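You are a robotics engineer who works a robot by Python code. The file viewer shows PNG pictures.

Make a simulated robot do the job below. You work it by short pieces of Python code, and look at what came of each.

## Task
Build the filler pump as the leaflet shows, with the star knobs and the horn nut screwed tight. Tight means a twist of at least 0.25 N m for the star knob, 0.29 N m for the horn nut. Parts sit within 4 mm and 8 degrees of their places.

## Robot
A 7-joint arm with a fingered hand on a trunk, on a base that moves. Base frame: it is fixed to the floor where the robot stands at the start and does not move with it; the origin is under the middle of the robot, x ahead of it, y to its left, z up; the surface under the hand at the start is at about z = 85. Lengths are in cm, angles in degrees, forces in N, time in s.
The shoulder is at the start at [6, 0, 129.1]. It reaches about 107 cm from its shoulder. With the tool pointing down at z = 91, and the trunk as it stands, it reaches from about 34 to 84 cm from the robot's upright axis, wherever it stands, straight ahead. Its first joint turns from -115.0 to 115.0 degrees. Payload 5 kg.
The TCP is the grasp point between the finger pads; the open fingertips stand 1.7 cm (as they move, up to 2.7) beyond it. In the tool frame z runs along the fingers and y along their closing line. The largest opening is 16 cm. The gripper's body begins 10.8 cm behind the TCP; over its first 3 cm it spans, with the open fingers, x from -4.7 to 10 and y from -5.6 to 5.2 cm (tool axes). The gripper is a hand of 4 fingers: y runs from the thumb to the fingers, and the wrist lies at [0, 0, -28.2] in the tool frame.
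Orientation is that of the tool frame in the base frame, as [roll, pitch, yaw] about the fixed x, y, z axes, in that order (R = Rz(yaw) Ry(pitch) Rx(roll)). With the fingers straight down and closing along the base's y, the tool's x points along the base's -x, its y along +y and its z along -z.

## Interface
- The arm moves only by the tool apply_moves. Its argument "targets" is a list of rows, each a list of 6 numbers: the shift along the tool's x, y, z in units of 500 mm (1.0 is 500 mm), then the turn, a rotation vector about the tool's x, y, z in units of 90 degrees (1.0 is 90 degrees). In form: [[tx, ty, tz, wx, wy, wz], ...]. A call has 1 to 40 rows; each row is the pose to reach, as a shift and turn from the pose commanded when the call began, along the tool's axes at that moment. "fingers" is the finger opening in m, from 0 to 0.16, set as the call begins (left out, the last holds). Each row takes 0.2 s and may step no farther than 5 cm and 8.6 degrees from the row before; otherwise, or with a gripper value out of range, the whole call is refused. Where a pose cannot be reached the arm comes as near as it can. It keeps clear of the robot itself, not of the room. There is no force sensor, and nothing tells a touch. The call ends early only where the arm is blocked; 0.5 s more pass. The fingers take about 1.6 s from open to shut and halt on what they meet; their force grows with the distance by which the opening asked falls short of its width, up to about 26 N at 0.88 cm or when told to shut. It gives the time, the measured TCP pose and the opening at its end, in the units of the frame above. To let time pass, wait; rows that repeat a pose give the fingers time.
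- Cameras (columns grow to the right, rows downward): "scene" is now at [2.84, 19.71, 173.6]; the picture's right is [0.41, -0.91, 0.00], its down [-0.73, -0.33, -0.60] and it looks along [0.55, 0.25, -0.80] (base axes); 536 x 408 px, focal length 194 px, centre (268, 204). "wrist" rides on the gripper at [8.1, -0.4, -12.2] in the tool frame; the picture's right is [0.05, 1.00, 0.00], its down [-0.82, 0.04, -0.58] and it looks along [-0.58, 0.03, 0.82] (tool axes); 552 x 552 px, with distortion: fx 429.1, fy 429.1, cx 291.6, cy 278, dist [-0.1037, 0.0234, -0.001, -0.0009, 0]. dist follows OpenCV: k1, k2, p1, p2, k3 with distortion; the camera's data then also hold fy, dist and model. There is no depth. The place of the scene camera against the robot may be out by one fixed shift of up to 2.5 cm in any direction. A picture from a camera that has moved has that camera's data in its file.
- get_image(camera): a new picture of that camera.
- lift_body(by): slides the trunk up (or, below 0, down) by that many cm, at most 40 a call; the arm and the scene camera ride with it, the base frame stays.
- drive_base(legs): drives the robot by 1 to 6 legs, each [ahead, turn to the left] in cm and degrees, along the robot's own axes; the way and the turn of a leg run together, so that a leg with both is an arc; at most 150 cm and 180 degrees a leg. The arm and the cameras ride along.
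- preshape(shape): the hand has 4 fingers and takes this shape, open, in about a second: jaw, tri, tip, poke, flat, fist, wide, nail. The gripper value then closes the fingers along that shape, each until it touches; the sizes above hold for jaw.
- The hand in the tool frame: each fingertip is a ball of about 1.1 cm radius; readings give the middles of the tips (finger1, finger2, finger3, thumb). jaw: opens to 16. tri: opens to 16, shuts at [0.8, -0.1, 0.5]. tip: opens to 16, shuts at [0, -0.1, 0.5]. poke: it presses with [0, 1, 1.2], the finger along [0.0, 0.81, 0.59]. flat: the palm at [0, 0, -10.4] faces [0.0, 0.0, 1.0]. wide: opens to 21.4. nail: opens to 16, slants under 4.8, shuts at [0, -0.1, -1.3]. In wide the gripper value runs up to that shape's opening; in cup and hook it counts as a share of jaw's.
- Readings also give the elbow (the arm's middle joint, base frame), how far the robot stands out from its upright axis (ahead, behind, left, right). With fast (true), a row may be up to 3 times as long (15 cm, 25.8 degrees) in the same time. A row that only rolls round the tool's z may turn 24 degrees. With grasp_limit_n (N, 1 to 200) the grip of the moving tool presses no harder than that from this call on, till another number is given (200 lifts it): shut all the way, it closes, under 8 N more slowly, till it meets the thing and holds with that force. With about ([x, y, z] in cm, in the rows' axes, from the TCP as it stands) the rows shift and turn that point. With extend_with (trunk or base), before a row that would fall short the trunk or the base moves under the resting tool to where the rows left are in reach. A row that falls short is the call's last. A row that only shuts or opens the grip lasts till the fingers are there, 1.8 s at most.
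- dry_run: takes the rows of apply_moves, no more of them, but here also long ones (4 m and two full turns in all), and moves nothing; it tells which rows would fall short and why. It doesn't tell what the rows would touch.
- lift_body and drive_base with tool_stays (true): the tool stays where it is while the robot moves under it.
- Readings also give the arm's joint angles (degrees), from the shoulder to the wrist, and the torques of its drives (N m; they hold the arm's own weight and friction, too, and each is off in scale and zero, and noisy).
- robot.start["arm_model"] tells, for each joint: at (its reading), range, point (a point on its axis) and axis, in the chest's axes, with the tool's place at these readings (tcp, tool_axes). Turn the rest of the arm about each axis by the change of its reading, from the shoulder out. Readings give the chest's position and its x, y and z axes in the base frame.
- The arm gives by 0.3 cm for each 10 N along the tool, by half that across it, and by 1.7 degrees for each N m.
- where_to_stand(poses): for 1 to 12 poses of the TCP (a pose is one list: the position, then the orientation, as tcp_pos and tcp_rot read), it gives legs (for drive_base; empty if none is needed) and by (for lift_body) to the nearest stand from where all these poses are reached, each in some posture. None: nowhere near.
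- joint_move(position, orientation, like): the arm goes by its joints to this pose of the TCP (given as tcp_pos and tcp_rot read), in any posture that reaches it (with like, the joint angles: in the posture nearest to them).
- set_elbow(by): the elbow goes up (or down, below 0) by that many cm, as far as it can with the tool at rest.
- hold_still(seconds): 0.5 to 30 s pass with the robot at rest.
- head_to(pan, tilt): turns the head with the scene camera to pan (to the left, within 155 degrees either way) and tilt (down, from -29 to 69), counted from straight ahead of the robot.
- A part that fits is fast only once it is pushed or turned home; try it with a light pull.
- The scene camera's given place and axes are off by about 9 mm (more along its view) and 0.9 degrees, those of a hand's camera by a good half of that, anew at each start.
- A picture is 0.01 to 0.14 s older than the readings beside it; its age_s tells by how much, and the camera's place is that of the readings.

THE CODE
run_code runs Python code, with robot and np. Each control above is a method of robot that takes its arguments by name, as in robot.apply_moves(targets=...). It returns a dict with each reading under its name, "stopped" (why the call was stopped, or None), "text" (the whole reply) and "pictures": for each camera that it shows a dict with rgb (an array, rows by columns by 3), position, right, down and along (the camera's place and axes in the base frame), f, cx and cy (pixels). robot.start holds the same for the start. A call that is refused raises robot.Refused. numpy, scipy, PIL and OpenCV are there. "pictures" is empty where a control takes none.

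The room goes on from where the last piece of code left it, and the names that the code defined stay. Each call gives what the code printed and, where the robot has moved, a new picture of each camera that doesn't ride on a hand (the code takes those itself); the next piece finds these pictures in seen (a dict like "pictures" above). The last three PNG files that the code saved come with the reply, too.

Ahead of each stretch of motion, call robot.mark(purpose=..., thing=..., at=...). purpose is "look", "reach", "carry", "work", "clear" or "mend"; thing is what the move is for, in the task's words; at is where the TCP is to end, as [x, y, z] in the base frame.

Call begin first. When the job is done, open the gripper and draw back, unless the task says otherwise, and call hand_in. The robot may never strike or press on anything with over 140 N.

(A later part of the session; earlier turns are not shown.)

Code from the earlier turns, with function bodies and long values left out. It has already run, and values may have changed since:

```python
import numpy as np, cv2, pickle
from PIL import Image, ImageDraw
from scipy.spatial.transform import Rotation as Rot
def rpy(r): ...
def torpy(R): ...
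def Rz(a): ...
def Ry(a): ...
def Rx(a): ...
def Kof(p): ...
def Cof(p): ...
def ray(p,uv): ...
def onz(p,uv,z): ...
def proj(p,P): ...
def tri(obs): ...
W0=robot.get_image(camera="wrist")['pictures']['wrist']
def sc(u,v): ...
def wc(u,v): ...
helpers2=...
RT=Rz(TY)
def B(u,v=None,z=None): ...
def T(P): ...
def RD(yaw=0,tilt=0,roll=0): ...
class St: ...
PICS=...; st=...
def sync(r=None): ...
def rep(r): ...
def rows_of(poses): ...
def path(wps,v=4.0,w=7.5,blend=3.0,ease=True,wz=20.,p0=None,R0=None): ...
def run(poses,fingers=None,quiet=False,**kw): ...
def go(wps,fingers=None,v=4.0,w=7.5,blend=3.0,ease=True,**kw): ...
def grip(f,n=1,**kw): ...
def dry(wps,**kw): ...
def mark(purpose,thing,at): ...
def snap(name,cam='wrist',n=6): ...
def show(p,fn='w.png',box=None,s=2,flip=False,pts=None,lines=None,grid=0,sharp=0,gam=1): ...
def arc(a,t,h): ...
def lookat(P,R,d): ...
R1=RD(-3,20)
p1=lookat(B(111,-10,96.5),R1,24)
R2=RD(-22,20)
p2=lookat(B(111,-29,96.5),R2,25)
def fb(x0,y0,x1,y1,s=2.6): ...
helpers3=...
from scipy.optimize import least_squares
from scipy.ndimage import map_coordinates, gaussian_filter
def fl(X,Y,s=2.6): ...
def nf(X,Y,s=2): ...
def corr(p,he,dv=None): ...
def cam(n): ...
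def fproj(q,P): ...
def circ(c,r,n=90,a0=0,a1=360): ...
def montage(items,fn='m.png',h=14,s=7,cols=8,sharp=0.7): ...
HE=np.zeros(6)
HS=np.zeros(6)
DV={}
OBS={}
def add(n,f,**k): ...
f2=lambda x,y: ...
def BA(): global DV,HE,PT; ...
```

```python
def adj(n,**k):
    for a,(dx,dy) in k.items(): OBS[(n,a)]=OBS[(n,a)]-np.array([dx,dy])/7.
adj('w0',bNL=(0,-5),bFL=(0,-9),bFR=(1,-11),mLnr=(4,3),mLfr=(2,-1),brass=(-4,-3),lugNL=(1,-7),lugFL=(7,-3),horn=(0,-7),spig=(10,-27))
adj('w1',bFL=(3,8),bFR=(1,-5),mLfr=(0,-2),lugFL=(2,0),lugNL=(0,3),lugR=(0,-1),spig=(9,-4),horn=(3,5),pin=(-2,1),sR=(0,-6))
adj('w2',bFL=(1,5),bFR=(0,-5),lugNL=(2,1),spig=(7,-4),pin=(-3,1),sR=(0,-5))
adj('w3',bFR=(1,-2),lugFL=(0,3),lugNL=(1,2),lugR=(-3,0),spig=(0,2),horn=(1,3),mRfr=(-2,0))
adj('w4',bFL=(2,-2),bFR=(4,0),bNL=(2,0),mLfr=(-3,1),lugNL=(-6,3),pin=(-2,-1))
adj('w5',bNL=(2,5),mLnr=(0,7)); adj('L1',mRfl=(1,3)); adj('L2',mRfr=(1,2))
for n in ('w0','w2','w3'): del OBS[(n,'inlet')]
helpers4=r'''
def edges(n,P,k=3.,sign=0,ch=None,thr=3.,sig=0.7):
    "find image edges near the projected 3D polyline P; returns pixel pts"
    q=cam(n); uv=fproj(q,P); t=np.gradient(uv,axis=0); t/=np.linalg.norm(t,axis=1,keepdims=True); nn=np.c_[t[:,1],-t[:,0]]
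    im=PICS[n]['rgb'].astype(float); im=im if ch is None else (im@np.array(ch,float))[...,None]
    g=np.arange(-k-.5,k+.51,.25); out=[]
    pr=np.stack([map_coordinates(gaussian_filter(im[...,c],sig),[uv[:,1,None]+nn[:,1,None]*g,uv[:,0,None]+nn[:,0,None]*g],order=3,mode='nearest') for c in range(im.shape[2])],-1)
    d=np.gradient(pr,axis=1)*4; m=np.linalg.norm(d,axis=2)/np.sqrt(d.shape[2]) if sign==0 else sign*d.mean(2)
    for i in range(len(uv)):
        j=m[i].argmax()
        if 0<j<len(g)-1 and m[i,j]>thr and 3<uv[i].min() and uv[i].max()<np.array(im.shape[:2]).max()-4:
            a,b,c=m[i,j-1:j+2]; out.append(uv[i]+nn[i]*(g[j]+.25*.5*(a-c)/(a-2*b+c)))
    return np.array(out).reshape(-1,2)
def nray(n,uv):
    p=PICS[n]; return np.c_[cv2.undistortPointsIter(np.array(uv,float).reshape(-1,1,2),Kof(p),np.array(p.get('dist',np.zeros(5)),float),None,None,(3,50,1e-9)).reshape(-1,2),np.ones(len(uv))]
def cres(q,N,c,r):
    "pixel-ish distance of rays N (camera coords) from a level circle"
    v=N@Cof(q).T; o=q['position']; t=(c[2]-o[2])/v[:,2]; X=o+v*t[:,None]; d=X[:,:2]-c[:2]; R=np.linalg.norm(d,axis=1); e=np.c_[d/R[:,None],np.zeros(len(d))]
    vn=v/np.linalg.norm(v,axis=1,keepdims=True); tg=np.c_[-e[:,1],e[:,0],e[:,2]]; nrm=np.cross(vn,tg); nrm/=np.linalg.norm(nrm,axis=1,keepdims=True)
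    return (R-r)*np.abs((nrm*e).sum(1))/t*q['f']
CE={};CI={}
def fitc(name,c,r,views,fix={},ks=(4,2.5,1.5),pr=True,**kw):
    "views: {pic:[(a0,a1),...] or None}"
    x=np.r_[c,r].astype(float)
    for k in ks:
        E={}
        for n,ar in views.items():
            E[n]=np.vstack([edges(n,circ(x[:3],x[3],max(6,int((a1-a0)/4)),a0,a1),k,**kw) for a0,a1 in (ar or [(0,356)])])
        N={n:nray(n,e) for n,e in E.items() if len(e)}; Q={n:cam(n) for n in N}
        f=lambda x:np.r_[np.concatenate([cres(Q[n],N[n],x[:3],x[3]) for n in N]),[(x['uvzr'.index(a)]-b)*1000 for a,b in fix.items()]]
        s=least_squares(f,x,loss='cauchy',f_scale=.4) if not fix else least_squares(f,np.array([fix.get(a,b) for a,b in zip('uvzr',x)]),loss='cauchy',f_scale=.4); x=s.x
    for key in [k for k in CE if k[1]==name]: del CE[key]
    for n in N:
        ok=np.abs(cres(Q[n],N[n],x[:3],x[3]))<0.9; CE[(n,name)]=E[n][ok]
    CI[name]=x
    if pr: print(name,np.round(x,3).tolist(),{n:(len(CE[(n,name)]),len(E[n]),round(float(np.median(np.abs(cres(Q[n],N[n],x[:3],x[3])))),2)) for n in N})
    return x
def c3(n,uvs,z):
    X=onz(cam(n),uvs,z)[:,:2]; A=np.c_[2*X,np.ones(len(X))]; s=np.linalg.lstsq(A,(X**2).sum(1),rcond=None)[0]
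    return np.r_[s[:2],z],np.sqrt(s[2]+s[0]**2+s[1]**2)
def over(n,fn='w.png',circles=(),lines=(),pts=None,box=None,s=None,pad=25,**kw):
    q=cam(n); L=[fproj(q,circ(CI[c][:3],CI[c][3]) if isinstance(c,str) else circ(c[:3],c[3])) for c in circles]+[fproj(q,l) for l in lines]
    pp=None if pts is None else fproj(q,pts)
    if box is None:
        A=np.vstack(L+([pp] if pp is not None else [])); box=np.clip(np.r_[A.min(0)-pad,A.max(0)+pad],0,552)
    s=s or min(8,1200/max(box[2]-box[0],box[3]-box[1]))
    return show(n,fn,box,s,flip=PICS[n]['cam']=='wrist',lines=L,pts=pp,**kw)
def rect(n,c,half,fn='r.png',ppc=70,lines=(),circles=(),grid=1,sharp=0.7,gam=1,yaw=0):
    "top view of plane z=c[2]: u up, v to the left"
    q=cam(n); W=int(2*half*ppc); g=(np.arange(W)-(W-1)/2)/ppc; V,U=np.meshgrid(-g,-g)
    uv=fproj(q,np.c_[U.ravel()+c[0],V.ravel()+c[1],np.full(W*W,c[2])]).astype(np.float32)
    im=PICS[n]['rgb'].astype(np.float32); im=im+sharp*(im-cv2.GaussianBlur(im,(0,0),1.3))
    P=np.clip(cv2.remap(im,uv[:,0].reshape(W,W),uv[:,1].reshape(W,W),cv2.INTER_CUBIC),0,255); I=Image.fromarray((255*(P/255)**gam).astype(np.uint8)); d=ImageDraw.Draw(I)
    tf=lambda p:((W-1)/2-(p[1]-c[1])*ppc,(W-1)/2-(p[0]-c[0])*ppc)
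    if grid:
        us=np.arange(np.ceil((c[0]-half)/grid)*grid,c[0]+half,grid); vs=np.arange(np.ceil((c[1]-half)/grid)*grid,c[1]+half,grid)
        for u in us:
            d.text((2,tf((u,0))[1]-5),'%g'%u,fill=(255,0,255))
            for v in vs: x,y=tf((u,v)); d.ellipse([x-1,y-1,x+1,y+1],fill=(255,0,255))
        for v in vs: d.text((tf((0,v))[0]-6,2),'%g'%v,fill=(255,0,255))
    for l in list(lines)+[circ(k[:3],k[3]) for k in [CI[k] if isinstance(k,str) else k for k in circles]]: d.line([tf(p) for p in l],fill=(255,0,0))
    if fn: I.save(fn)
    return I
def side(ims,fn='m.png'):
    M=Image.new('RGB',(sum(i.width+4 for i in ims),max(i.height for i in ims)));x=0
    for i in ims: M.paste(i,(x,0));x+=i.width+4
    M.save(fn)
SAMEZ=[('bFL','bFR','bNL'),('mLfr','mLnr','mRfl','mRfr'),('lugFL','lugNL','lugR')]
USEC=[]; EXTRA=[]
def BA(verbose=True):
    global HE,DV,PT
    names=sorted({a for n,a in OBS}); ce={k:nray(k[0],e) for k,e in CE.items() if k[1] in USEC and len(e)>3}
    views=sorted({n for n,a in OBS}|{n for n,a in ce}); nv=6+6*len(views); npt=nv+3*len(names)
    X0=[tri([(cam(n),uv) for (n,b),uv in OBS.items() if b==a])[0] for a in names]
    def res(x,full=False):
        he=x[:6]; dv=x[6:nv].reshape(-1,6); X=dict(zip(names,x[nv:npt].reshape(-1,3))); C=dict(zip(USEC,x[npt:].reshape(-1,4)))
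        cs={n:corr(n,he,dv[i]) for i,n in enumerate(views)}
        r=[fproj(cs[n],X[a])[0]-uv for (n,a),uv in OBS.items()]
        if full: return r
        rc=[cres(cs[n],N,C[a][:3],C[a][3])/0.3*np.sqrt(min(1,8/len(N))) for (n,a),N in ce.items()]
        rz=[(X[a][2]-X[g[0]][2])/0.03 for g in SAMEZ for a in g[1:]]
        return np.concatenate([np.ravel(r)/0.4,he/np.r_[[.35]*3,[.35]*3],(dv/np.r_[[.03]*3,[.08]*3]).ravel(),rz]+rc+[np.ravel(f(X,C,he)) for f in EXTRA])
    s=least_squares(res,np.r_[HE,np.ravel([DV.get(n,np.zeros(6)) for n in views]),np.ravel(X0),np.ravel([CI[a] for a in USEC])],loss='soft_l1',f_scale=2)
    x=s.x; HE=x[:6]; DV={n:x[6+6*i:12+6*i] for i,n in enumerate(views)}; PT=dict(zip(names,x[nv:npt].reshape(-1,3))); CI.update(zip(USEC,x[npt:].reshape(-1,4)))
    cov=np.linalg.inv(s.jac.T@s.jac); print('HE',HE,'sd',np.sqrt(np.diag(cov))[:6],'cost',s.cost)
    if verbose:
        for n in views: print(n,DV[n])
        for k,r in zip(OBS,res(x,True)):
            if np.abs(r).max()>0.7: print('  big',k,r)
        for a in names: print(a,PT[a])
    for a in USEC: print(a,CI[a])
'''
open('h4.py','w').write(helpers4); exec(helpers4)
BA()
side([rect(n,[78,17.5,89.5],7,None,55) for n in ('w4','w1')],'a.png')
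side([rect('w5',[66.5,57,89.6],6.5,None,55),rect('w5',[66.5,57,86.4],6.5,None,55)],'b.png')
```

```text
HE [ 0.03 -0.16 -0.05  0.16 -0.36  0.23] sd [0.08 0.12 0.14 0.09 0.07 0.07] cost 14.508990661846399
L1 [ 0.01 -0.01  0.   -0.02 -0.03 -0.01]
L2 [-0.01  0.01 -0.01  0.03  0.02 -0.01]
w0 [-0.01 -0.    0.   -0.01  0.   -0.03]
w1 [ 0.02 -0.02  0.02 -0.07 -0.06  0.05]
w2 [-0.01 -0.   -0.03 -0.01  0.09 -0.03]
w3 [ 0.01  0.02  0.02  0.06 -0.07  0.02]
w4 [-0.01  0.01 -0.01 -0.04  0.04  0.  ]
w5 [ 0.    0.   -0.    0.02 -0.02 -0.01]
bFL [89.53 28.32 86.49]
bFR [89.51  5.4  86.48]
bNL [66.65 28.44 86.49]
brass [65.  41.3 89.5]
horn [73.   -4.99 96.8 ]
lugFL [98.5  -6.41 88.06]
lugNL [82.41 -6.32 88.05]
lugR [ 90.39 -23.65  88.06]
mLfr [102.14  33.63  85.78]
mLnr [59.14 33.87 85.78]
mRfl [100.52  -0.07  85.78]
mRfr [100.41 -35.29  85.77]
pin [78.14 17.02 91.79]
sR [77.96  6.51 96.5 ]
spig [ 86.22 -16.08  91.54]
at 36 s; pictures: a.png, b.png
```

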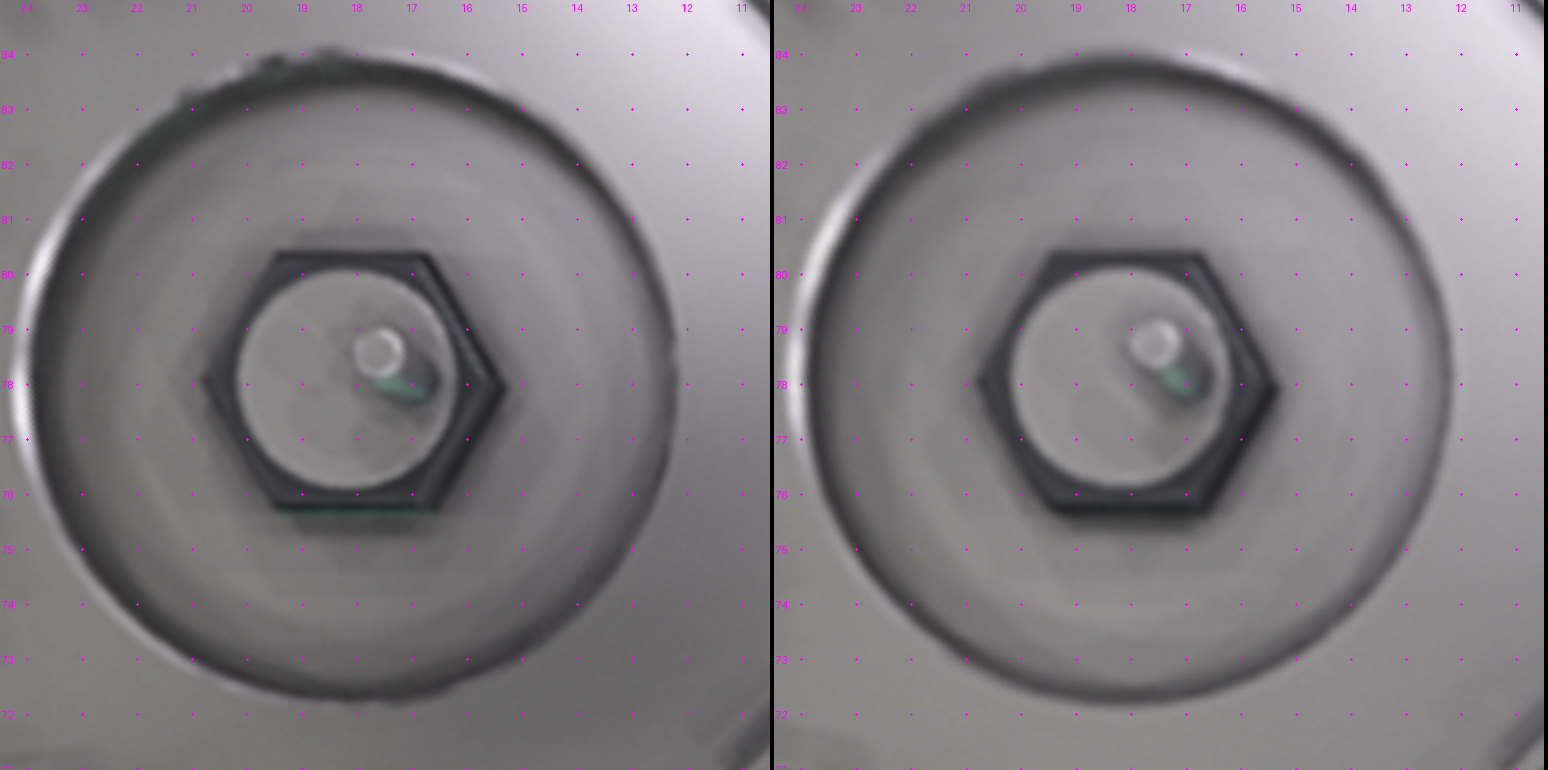

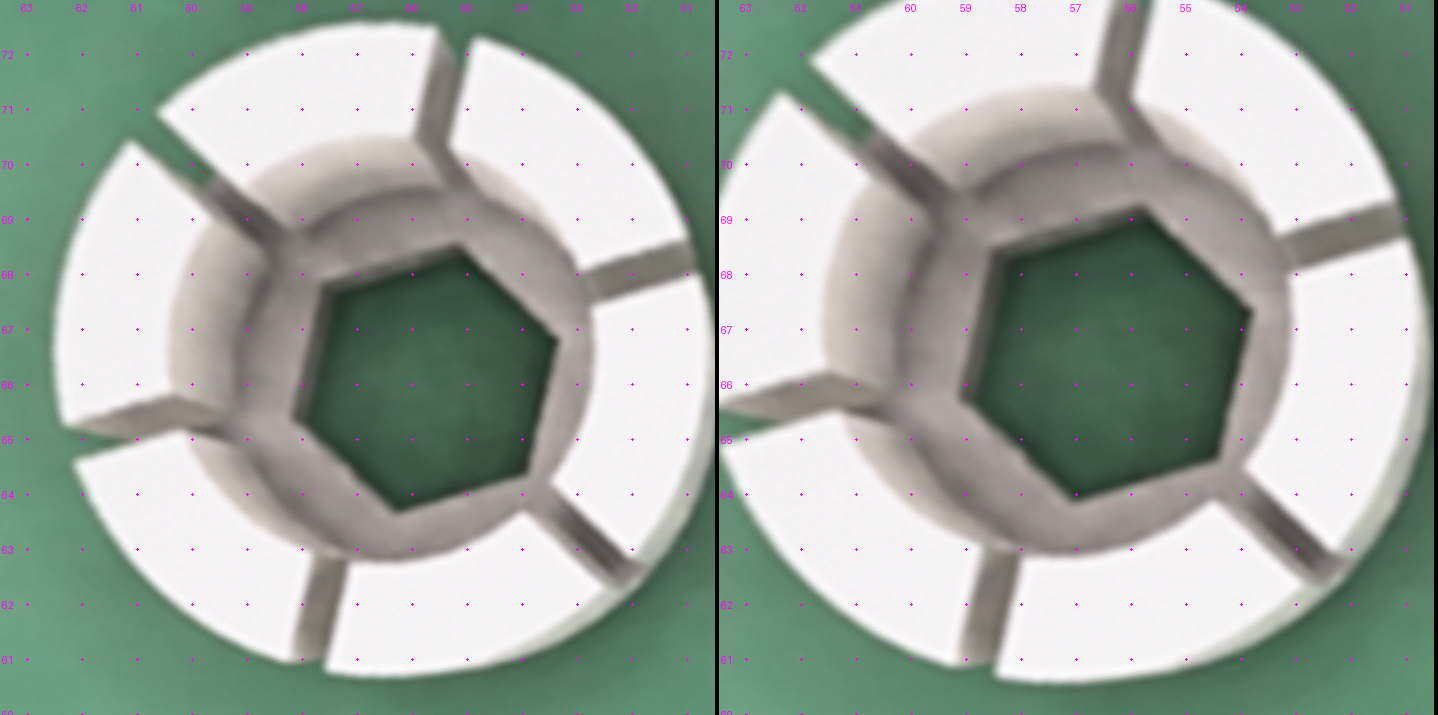

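```python
mark('reach','rotor',B(66.5,56.4,88.5))
go([(B(66.5,56.4,96),RD(-3))],fingers=14.5)
snap('w6'); show('w6',flip=True,s=2.6,sharp=0.7); print(st.last['fingertips'])
```

```text
t=37.1 T [66.57 56.64 95.69] err [ 0.07  0.24 -0.31] rot err [-0.3   0.02  0.  ] w 14.5 stop None
   q [-19.4  43.3  23.7 109.3 -40.2  39.2 -28.9] tau [  0.55 -24.57   3.54  -7.21  -0.1   -0.06   0.04]
[[2.98, 8.36, 0.66], [-0.02, 8.29, 0.79], [-3.02, 8.28, 0.63], [-0.02, -8.33, 0.47]]
at 37 s; pictures: scene, w.png
```

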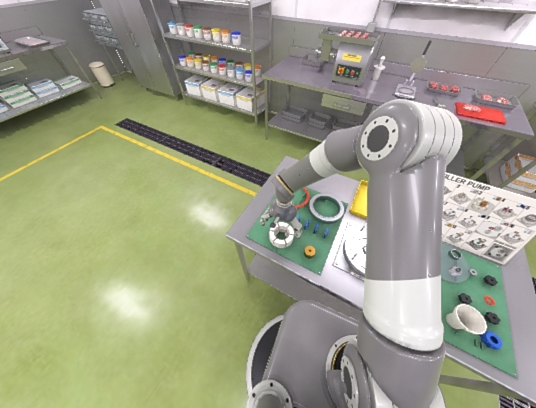

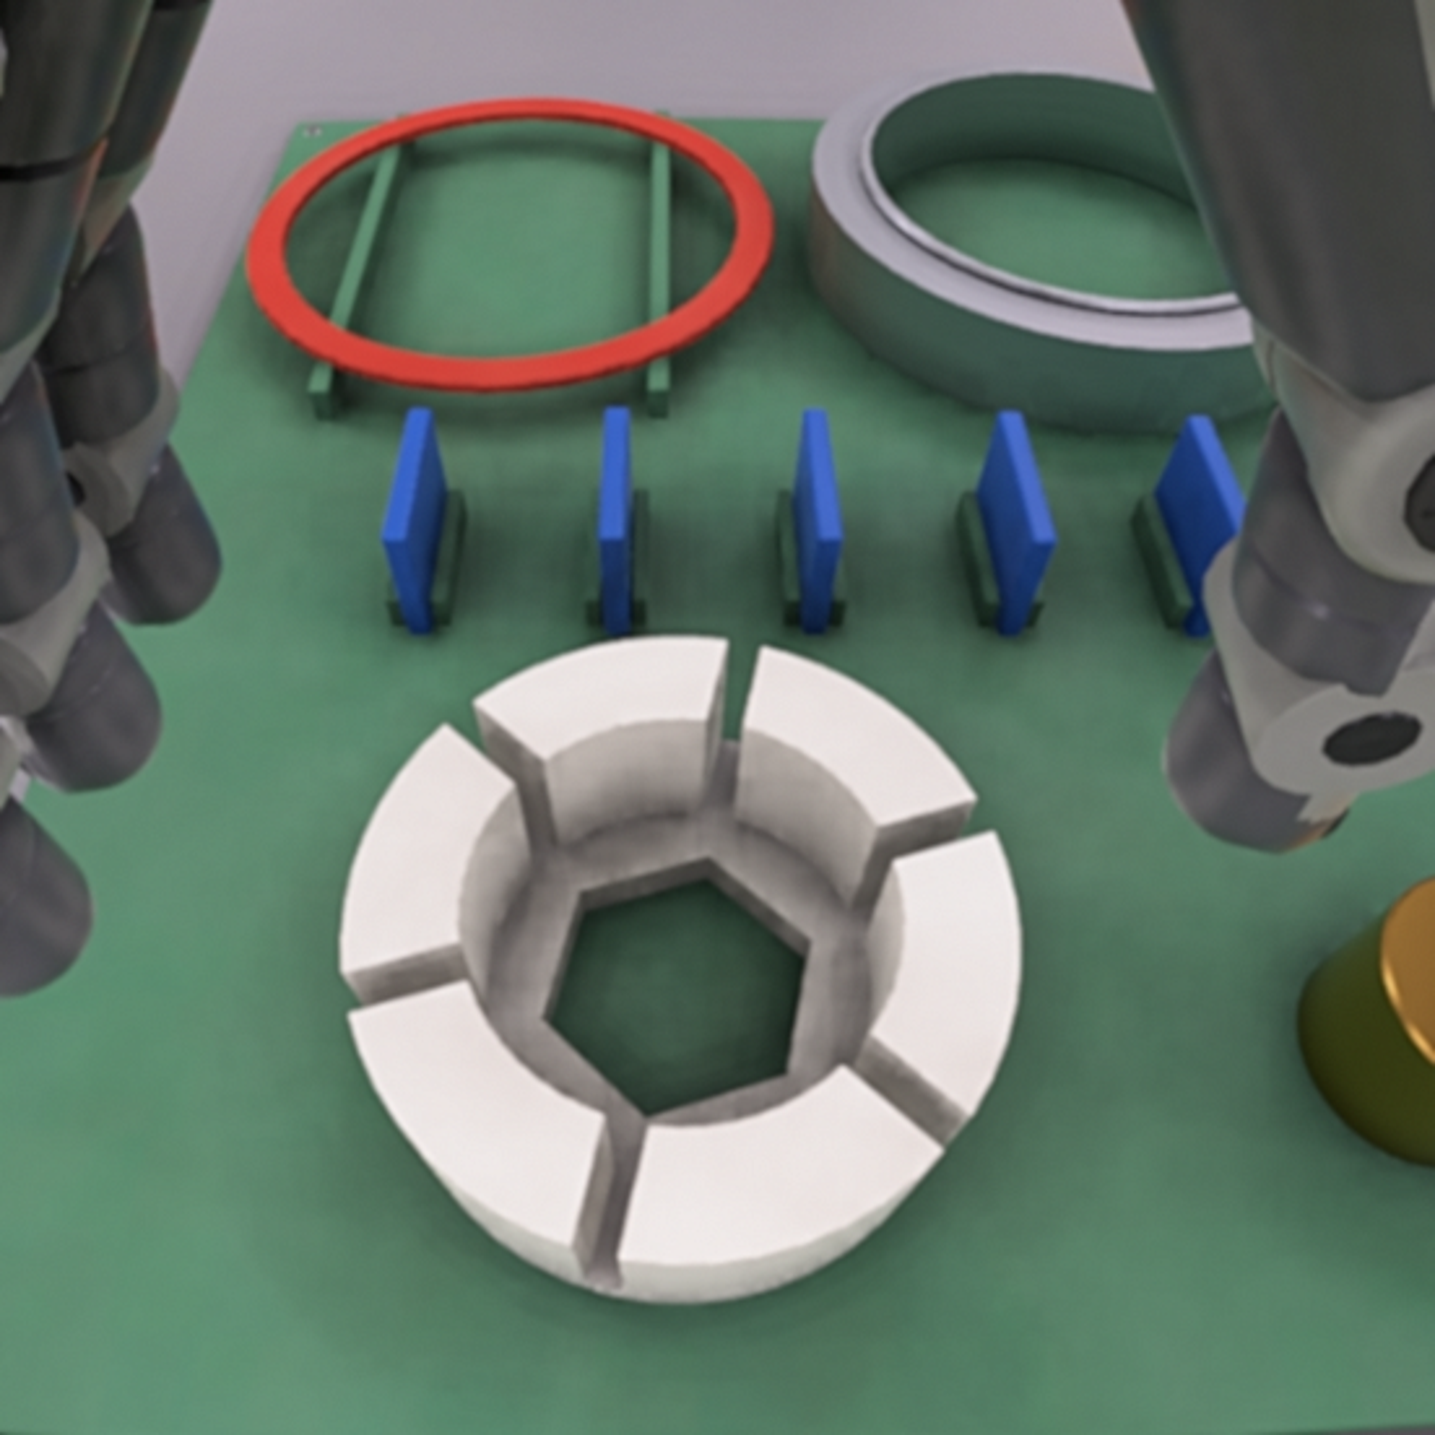

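```python
for n,p in PICS.items():
    if p['cam']=='wrist': print(n,p['R'].T@(p['position']-p['tcp']),np.round((p['R'].T@Cof(p)).T.ravel(),4).tolist())
add('w6',fl,rA=(727,640),rB=(761,647),rC=(976,798),rD=(994,831),rE=(474,703),rF=(445,724),rG=(343,974),rH=(349,1015),mLfl=(312,131))
add('w5',fl,rA=(509,842),rB=(529,851),rC=(641,992),rD=(644,1013),rE=(333,869),rF=(315,883),rG=(223,1052),rH=(223,1077),mLfl=(336,233))
SAMEZ=[('bFL','bFR','bNL'),('mLfr','mLnr','mRfl','mRfr','mLfl'),('lugFL','lugNL','lugR'),('rA','rB','rC','rD','rE','rF','rG','rH')]
BA()
zr=PT['rA'][2]
c,r=c3('w6',[fl(*a) for a in[(700,636),(1020,940),(342,930),(760,1255)]],zr);print(c,r)
fitc('rotO',c,r,{'w5':[(-70,170)],'w6':[(-100,110)]})
c,r=c3('w6',[fl(*a) for a in[(680,719),(904,920),(459,915),(720,1124)]],zr);print(c,r)
fitc('rotI',c,r,{'w5':None,'w6':None},ks=(2,1.5))
fitc('hexR',[78.1,18.17,89.5],2.0,{'w1':None,'w2':None,'w4':None,'w0':None},ks=(2,1.5))
c,r=c3('w5',[fl(*a) for a in[(500,232),(687,370),(256,400),(450,552)]],87)
fitc('gasO',c,r,{'w5':[(-90,90)],'w6':[(-90,90)]},ch=(1,-1,0))
c,r=c3('w5',[fl(*a) for a in[(500,254),(657,370),(287,400),(450,523)]],87)
fitc('gasI',c,r,{'w5':[(90,270)],'w6':[(90,270)]},ch=(1,-1,0))
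c,r=c3('w5',[fl(*a) for a in[(714,395),(1183,440),(960,591)]],89.5)
fitc('ringO',c,r,{'w5':[(90,250)],'w6':[(100,190)],'w4':[(130,240)]})
c,r=c3('w5',[fl(*a) for a in[(765,385),(1137,415),(930,262),(970,541)]],89.8)
fitc('ringI',c,r,{'w5':None,'w6':[(-10,190)],'w4':None})
fitc('brassO',[65,41.3,89.5],2.35,{'w5':None,'w0':None})
side([over('w6',None,['rotO','rotI'],s=2.4),over('w5',None,['gasO','gasI','ringO','ringI','brassO','rotO'],s=2)])
```

```text
w0 [  7.88  -0.21 -12.18] [0.0502, 0.9988, -0.001, -0.8157, 0.0404, -0.577, -0.5763, 0.0298, 0.8167]
w1 [  8.16  -0.34 -12.19] [0.0516, 0.9987, -0.0017, -0.8158, 0.0411, -0.577, -0.5761, 0.0311, 0.8168]
w2 [  8.01  -0.32 -12.04] [0.0512, 0.9987, -0.0004, -0.815, 0.0416, -0.578, -0.5772, 0.0299, 0.816]
L1 [  8.13  -0.41 -12.23] [0.052, 0.9986, 0.0022, -0.8161, 0.0438, -0.5763, -0.5756, 0.0281, 0.8172]
L2 [  8.14  -0.34 -12.31] [0.0512, 0.9987, -0.0001, -0.8152, 0.0418, -0.5776, -0.5769, 0.0296, 0.8163]
w3 [  8.17  -0.47 -12.16] [0.0517, 0.9987, 0.0001, -0.8165, 0.0423, -0.5757, -0.575, 0.0297, 0.8176]
w4 [  8.07  -0.51 -12.1 ] [0.0526, 0.9986, -0.0017, -0.8154, 0.0419, -0.5773, -0.5765, 0.0317, 0.8165]
w5 [  8.16  -0.47 -12.12] [0.0519, 0.9987, -0.0016, -0.8155, 0.0414, -0.5772, -0.5764, 0.0312, 0.8165]
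w6 [  8.2   -0.22 -12.22] [0.051, 0.9987, 0.0015, -0.815, 0.0424, -0.5779, -0.5772, 0.0283, 0.8161]
HE [-0.08 -0.16 -0.03  0.13 -0.27  0.31] sd [0.08 0.12 0.13 0.09 0.07 0.06] cost 29.56296584595464
L1 [ 0.02 -0.01  0.   -0.02 -0.04 -0.02]
L2 [-0.01  0.01 -0.01  0.03  0.02 -0.01]
w0 [-0.01  0.01  0.01  0.02  0.01 -0.02]
w1 [ 0.02 -0.02  0.02 -0.08 -0.06  0.04]
w2 [-0.01 -0.   -0.03 -0.02  0.09 -0.04]
w3 [ 0.01  0.02  0.01  0.03 -0.04  0.02]
w4 [-0.02  0.01 -0.01 -0.04  0.03  0.  ]
w5 [ 0.01  0.05  0.04  0.11 -0.04  0.  ]
w6 [-0.01 -0.07 -0.03 -0.03  0.   -0.01]
  big ('w5', 'rC') [0.21 0.88]
  big ('w5', 'rF') [0.89 0.11]
bFL [89.62 28.34 86.43]
bFR [89.56  5.38 86.42]
bNL [66.69 28.47 86.44]
brass [65.05 41.33 89.46]
horn [73.02 -5.03 96.73]
lugFL [98.58 -6.46 87.96]
lugNL [82.46 -6.36 87.96]
lugR [ 90.43 -23.71  87.95]
mLfl [102.64  70.98  85.72]
mLfr [102.25  33.65  85.72]
mLnr [59.18 33.9  85.72]
mRfl [100.58  -0.1   85.73]
mRfr [100.43 -35.36  85.72]
pin [78.23 17.03 91.61]
rA [72.35 55.45 90.22]
rB [72.16 54.79 90.23]
rC [68.59 50.98 90.23]
rD [67.94 50.77 90.22]
rE [70.8  60.43 90.22]
rF [70.31 60.92 90.21]
rG [65.23 62.11 90.23]
rH [64.54 61.91 90.21]
sR [78.02  6.47 96.37]
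spig [ 86.27 -16.15  91.42]
[66.62 56.45 90.22] 5.847438357615213
rotO [66.592, 56.453, 90.267, 5.833] {'w5': (56, 57, 0.04), 'w6': (47, 48, 0.06)}
[66.58 56.44 90.22] 3.834328403143804
rotI [66.574, 56.457, 90.262, 3.822] {'w5': (75, 80, 0.27), 'w6': (76, 80, 0.16)}
hexR [78.138, 18.142, 89.598, 1.983] {'w1': (89, 89, 0.06), 'w2': (89, 89, 0.11), 'w4': (89, 89, 0.1), 'w0': (77, 77, 0.24)}
gasO [92.823, 61.814, 87.39, 8.781] {'w5': (45, 45, 0.12), 'w6': (45, 45, 0.08)}
gasI [92.881, 61.832, 87.319, 7.562] {'w5': (45, 45, 0.11), 'w6': (45, 45, 0.13)}
ringO [92.772, 42.796, 89.041, 9.036] {'w5': (39, 40, 0.16), 'w6': (22, 22, 0.13), 'w4': (27, 27, 0.06)}
ringI [92.766, 42.807, 89.309, 7.124] {'w5': (89, 89, 0.13), 'w6': (48, 48, 0.62), 'w4': (89, 89, 0.09)}
brassO [65.039, 41.312, 89.339, 2.395] {'w5': (84, 89, 0.21), 'w0': (88, 89, 0.3)}
Traceback (most recent call last):
  File "code16", line 23, in <module>
    side([over('w6',None,['rotO','rotI'],s=2.4),over('w5',None,['gasO','gasI','ringO','ringI','brassO','rotO'],s=2)])
          ~~~~^^^^^^^^^^^^^^^^^^^^^^^^^^^^^^^^^
ValueError: The truth value of an array with more than one element is ambiguous. Use a.any() or a.all()
at 37 s; pictures: none, as the robot has not moved
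```

```python
helpers2=helpers2.replace("box=box or (0,0,W,H);","box=(0,0,W,H) if box is None else box;").replace("p['cam']=cam","p['cam']=cam;p['cmd']=(st.p.copy(),st.R.copy())")
open('h2.py','w').write(helpers2); exec(helpers2)
r=robot.get_image(camera='wrist'); print(r.keys(), r['pictures']['wrist']['position'],PICS['w6']['position'],W0['position'],PICS['w0']['position'])
CM=np.mean([p['R'].T@Cof(p) for p in PICS.values() if p['cam']=='wrist'],0);U,_,Vt=np.linalg.svd(CM);CM=U@Vt
PM=np.mean([p['R'].T@(p['position']-p['tcp']) for p in PICS.values() if p['cam']=='wrist'],0);print(PM,CM.T)
PM=np.array([8.1,-0.4,-12.2])
cmds={'w1':(B(76,8,119.4),RD(0)),'L1':(p1,R1),'L2':(p2,R2),'w3':(B(76,-16,113),RD(-15,-5)),'w4':(B(77,14,106),RD(40,-10)),'w5':(B(68,50,108),RD(5,-8)),'w6':(B(66.5,56.4,96),RD(-3))}
for n,(cp,cR) in cmds.items():
    p=PICS[n]; p['cmd']=(cp,cR); R=Cof(p)@CM.T; t=p['position']-R@PM
    print(n,'tcp-cmd',T(p['tcp']-cp),'cam-cmd',T(t-cp),'BA-cmd',T(t-cp)+DV[n][:3],'| rot',Rot.from_matrix(RT.T@p['R']@cR.T@RT).as_rotvec(degrees=True),Rot.from_matrix(RT.T@R@cR.T@RT).as_rotvec(degrees=True),DV[n][3:])
side([over('w6',None,['rotO','rotI'],s=2.2),over('w5',None,['gasO','gasI','ringO','ringI','brassO','rotO'],s=2)])
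```

```text
dict_keys(['stopped', 'text', 'taken', 'pictures']) [ 31.76  75.09 107.91] [ 31.76  75.09 107.91] [ 32.09  45.87 131.6 ] [ 32.09  45.87 131.6 ]
[  8.1   -0.36 -12.17] [[ 0.05  1.   -0.  ]
 [-0.82  0.04 -0.58]
 [-0.58  0.03  0.82]]
w1 tcp-cmd [ 0.05  0.02 -0.2 ] cam-cmd [-0.01  0.1  -0.21] BA-cmd [ 0.01  0.08 -0.19] | rot [ 0.1 -0.1 -0.3] [ 0.18 -0.08 -0.3 ] [-0.08 -0.06  0.04]
L1 tcp-cmd [ 0.1   0.08 -0.21] cam-cmd [ 0.06  0.05 -0.21] BA-cmd [ 0.08  0.04 -0.21] | rot [0.19 0.09 0.27] [0.04 0.15 0.25] [-0.02 -0.04 -0.02]
L2 tcp-cmd [ 0.01  0.05 -0.28] cam-cmd [-0.03  0.13 -0.19] BA-cmd [-0.04  0.14 -0.2 ] | rot [ 0.31 -0.23  0.44] [ 0.29 -0.26  0.42] [ 0.03  0.02 -0.01]
w3 tcp-cmd [ 0.08  0.11 -0.23] cam-cmd [-0.04  0.06 -0.27] BA-cmd [-0.03  0.08 -0.26] | rot [-0.32 -0.43  0.02] [-0.32 -0.33  0.03] [ 0.03 -0.04  0.02]
w4 tcp-cmd [ 0.12  0.11 -0.04] cam-cmd [ 0.19  0.06 -0.14] BA-cmd [ 0.17  0.06 -0.15] | rot [-0.09 -0.2   0.03] [-0.01 -0.15  0.08] [-0.04  0.03  0.  ]
w5 tcp-cmd [ 0.19 -0.04 -0.16] cam-cmd [ 0.12 -0.1  -0.23] BA-cmd [ 0.14 -0.05 -0.19] | rot [-0.11  0.09  0.31] [-0.03  0.09  0.32] [ 0.11 -0.04  0.  ]
w6 tcp-cmd [ 0.07  0.24 -0.31] cam-cmd [-0.    0.4  -0.28] BA-cmd [-0.02  0.33 -0.31] | rot [-0.3   0.02  0.  ] [-0.4  -0.04 -0.03] [-0.03  0.   -0.01]
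at 37 s; pictures: m.png
```

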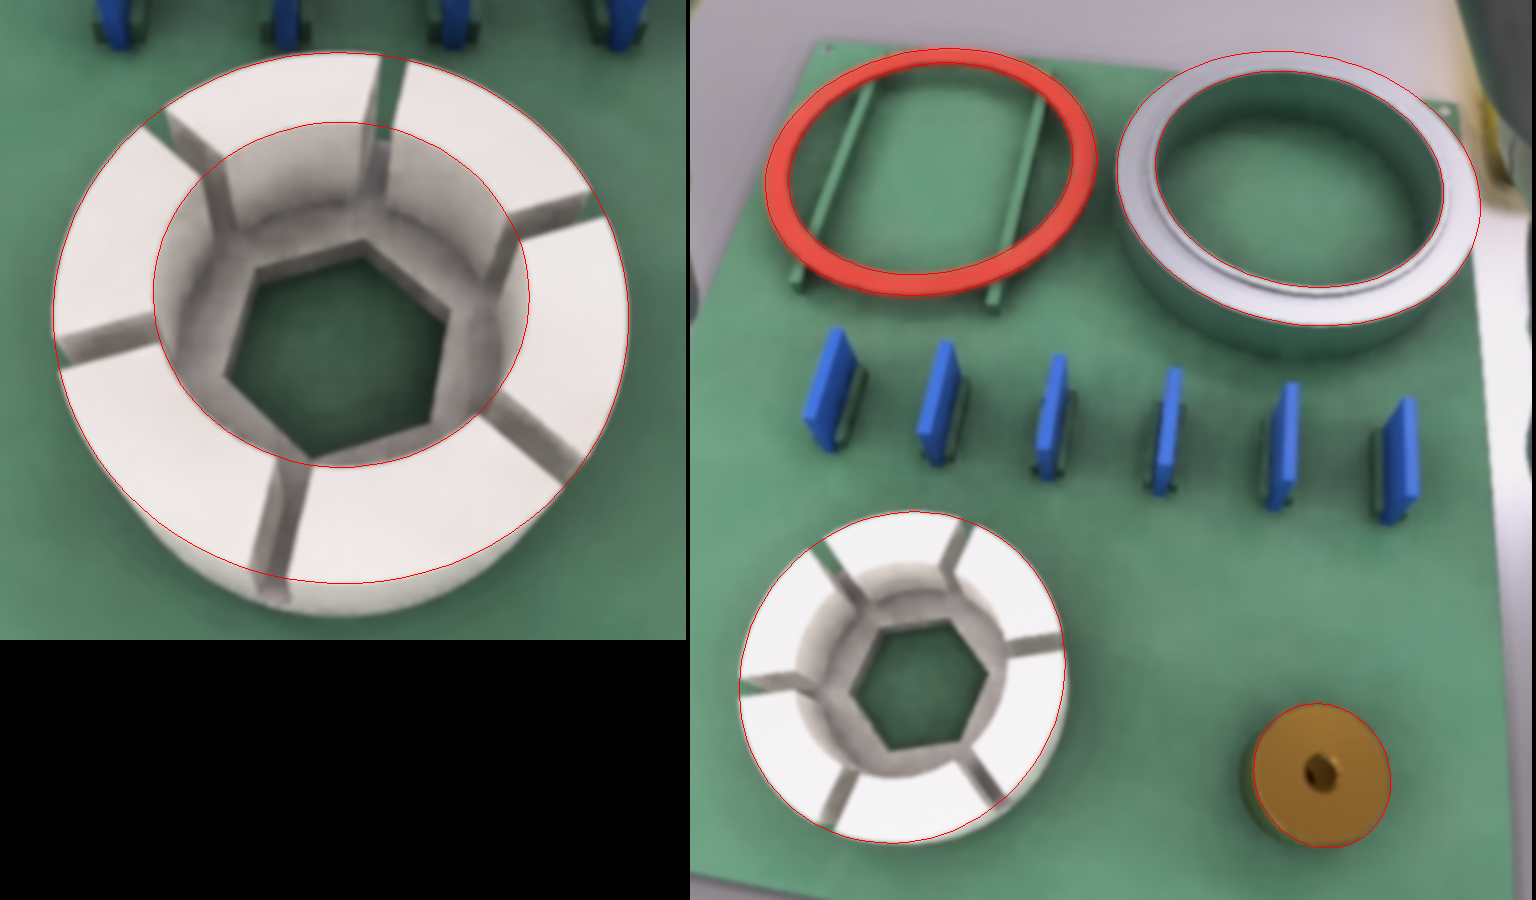

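```python
helpers4=helpers4.replace("(dv/np.r_[[.03]*3,[.08]*3])","(dv/np.r_[[.05]*3,[.06]*3])"); open('h4.py','w').write(helpers4)
_k=(CE,CI,SAMEZ); exec(helpers4); CE,CI,SAMEZ=_k
USEC=['rotO','rotI','hexR','ringO','ringI','gasO','gasI','brassO']; BA(False)
st.p=st.p+B(0.05,0.08,-0.21)
c=CI['rotO']
go([(B(c[0],c[1],89.5),RD(-3))],fingers=13.4,v=2.5)
r=grip(0,grasp_limit_n=20); print(r['fingertips'])
snap('g1'); show('g1',flip=True,s=2,sharp=0.7)
```

```text
HE [-0.07 -0.17 -0.04  0.14 -0.29  0.28] sd [0.08 0.12 0.14 0.06 0.05 0.05] cost 53.30505889734195
rotO [66.57 56.43 90.25  5.83]
rotI [66.55 56.44 90.27  3.81]
hexR [78.12 18.14 89.59  1.98]
ringO [92.74 42.81 89.01  9.01]
ringI [92.75 42.81 89.31  7.13]
gasO [92.83 61.81 87.32  8.79]
gasI [92.85 61.82 87.28  7.56]
brassO [65.01 41.28 89.31  2.39]
t=38.5 T [66.49 56.38 89.47] err [-0.07 -0.06 -0.03] rot err [-0.3   0.02  0.  ] w 13.32 stop None
   q [-21.4  50.6  20.7 107.6 -43.8  33.1 -23.3] tau [  0.82 -26.49   3.92  -5.97  -0.03  -0.18  -0.07]
t=40.1 T [66.5  56.4  89.48] err [-0.07 -0.04 -0.02] rot err [-0.2  -0.09  0.1 ] w 10.51 stop None
   q [-21.5  50.6  20.7 107.6 -43.8  33.  -23.3] tau [  1.27 -25.08   2.59  -5.45   0.03   0.26  -0.24]
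[[3.03, 5.97, 0.57], [0.01, 6.64, 0.5], [-3.04, 5.72, 0.56], [0.0, -7.16, 0.41]]
at 40 s; pictures: scene, w.png
```

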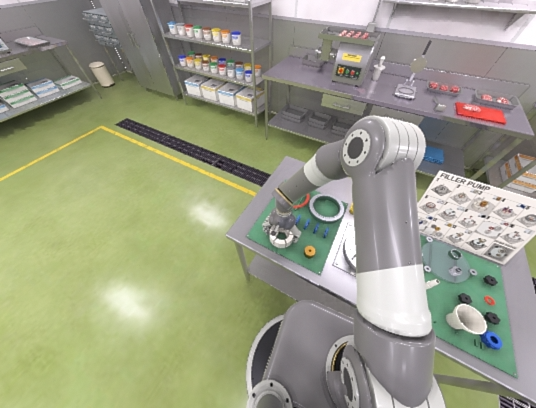

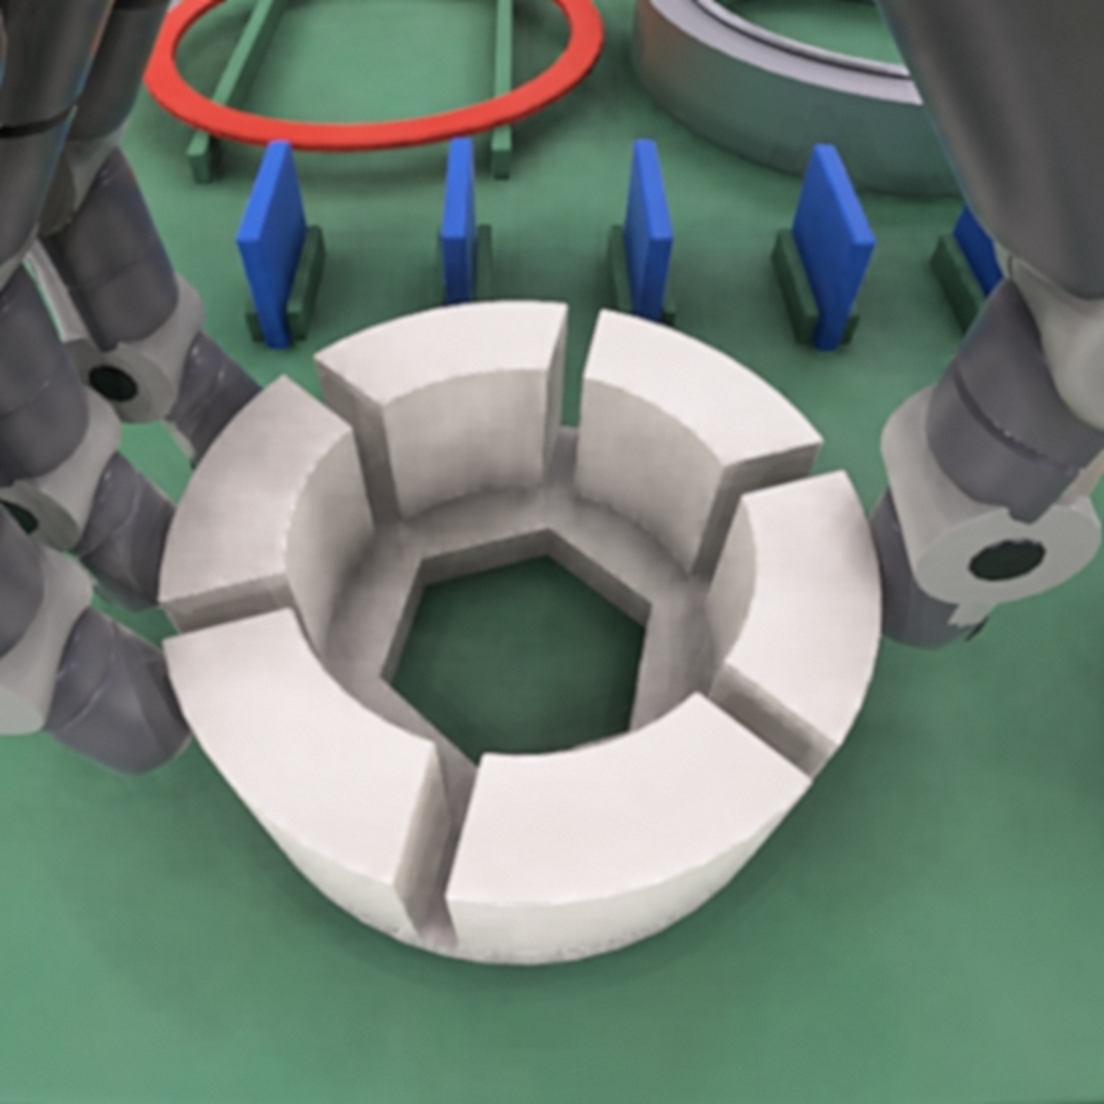

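```python
helpers5=r'''
def tool(n):
    "tool pose (table frame) that belongs to picture n"
    p=PICS[n]; R=Cof(p)@CM.T; U,_,Vt=np.linalg.svd(R); R=U@Vt; t=T(p['position']-R@PM); R=RT.T@R
    dv=DV.get(n)
    if dv is not None:
        D=Rot.from_rotvec(dv[3:],degrees=True).as_matrix(); t0=T(p['tcp']); t=t0+D@(t-t0)+dv[:3]; R=D@R
    return t,R
def intool(n,P):
    t,R=tool(n); return (np.array(P)[...,:3]-t)@R
def fromtool(n,P):
    t,R=tool(n); return np.array(P)@R.T+t
def locate(n,pts={},circles={},pr=True):
    "per-picture pose correction from known points {name:uv} and circles {name:arcs}"
    for k in (3,1.5):
        N={a:nray(n,np.vstack([edges(n,circ(CI[a][:3],CI[a][3],max(6,int((a1-a0)/4)),a0,a1),k) for a0,a1 in (ar or [(0,356)])])) for a,ar in circles.items()}
        def f(dv):
            q=corr(n,HE,dv)
            return np.concatenate([dv/np.r_[[.05]*3,[.06]*3]]+[(fproj(q,PT[a])[0]-uv)/.4 for a,uv in pts.items()]+[cres(q,M,CI[a][:3],CI[a][3])/.3*np.sqrt(min(1,8/len(M))) for a,M in N.items() if len(M)])
        DV[n]=least_squares(f,np.zeros(6),loss='soft_l1',f_scale=2).x
    if pr: print('dv',n,DV[n])
'''
open('h5.py','w').write(helpers5); exec(helpers5)
x=fitc('tmp',CI['rotO'][:3],5.83,{'g1':[(-60,45)]},fix={'r':5.83,'z':90.25},ks=(8,3,1.5))
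x=fitc('tmp',x[:3],5.83,{'g1':[(-100,45),(125,235)]},fix={'r':5.83},ks=(3,1.5))
print(intool('g1',x))
x=fitc('tmp2',x[:3],3.81,{'g1':None},fix={'r':3.81},ks=(2,1.5))
print(intool('g1',x)); print(tool('g1')[0])
over('g1','w.png',['tmp','tmp2'],pts=fromtool('g1',PICS['g1']['tips']))
```

```text
tmp [66.6, 56.35, 90.25, 5.83] {'g1': (24, 24, 0.1)}
tmp [66.599, 56.363, 90.251, 5.83] {'g1': (55, 57, 0.17)}
[ 0.02 -0.13 -0.85]
tmp2 [66.569, 56.348, 90.263, 3.81] {'g1': (72, 81, 0.21)}
[ 0.05 -0.14 -0.86]
[66.62 56.48 89.4 ]
at 40 s; pictures: w.png
```

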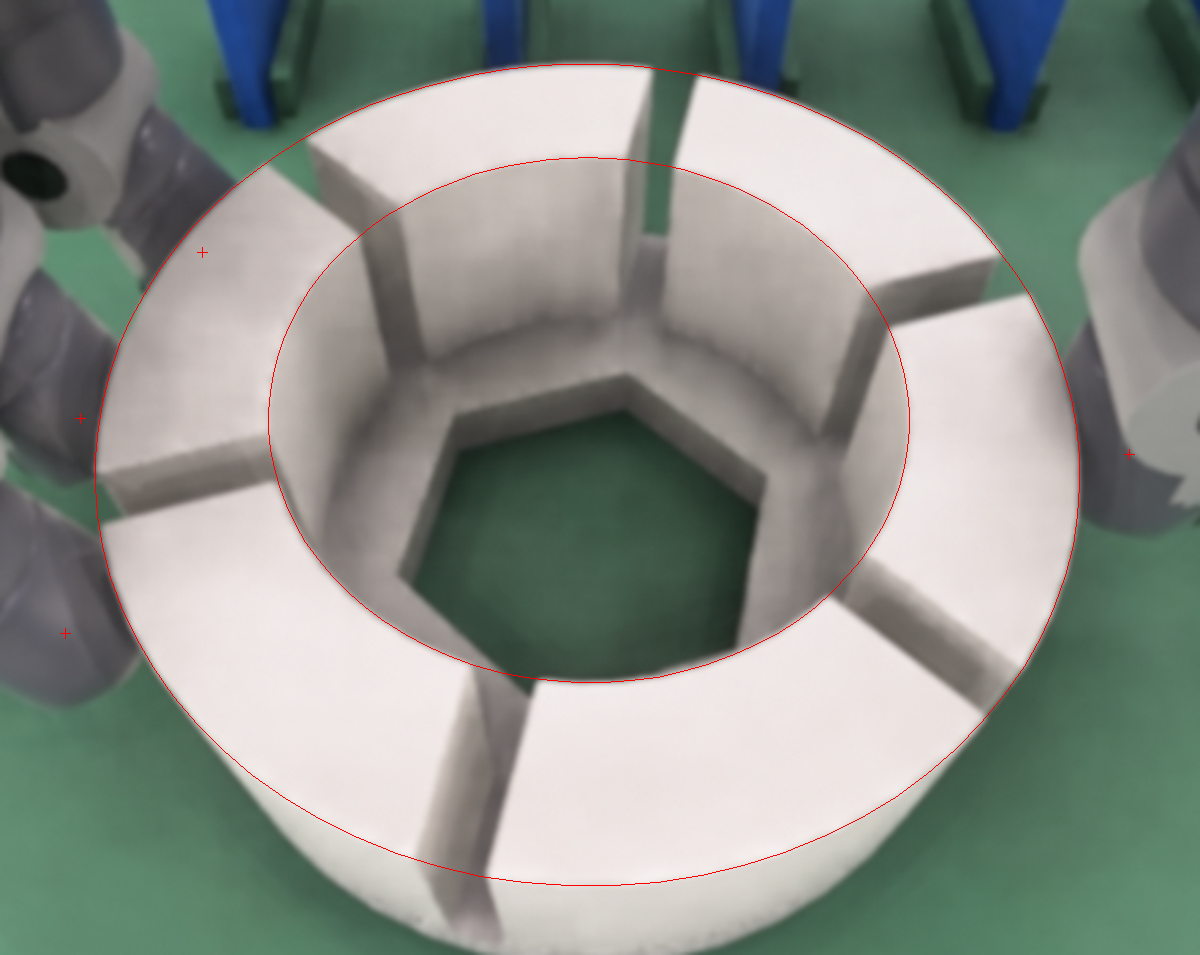

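```python
sl=[(PT['rA']+PT['rB'])/2,(PT['rC']+PT['rD'])/2,(PT['rE']+PT['rF'])/2,(PT['rG']+PT['rH'])/2]
print([np.degrees(np.arctan2(*(s-CI['rotO'][:3])[[1,0]])) for s in sl],[np.linalg.norm(PT[a]-PT[b]) for a,b in('rA','rB') and [('rA','rB'),('rC','rD'),('rE','rF'),('rG','rH')]])
h=CI['hexR']; off=np.array([0.03,-0.13,0])
Rp=RD(-20); pp=B(h[0],h[1],94.6)-Rp@off
mark('carry','rotor',pp-[0,0,2.4])
go([(B(66.6,56.4,98),RD(-3)),(B(70,44,104),RD(-9)),(pp+[0,0,9],Rp),(pp,Rp)],blend=4)
snap('p1'); print(st.last['fingertips']); show('p1',flip=True,s=2.6,sharp=0.7)
```

```text
[np.float64(-13.223840998258197), np.float64(-73.26866573891827), np.float64(46.75267556859904), np.float64(107.07198919576322)] [np.float64(0.6911747533884516), np.float64(0.6830679707977723), np.float64(0.6908351412485323), np.float64(0.7164588725749242)]
t=44.0 T [78.38 18.19 94.66] err [ 0.19 -0.06  0.06] rot err [-0.09  0.03  0.  ] w 10.06 stop None
   q [ 23.6  41.3  17.8 114.  -33.7  33.  -60.8] tau [  0.28 -24.71   2.38  -6.64   0.09   0.03   0.03]
[[2.98, 5.81, 0.55], [0.0, 6.56, 0.71], [-3.04, 5.72, 0.56], [-0.01, -6.79, 0.37]]
at 44 s; pictures: scene, w.png
```

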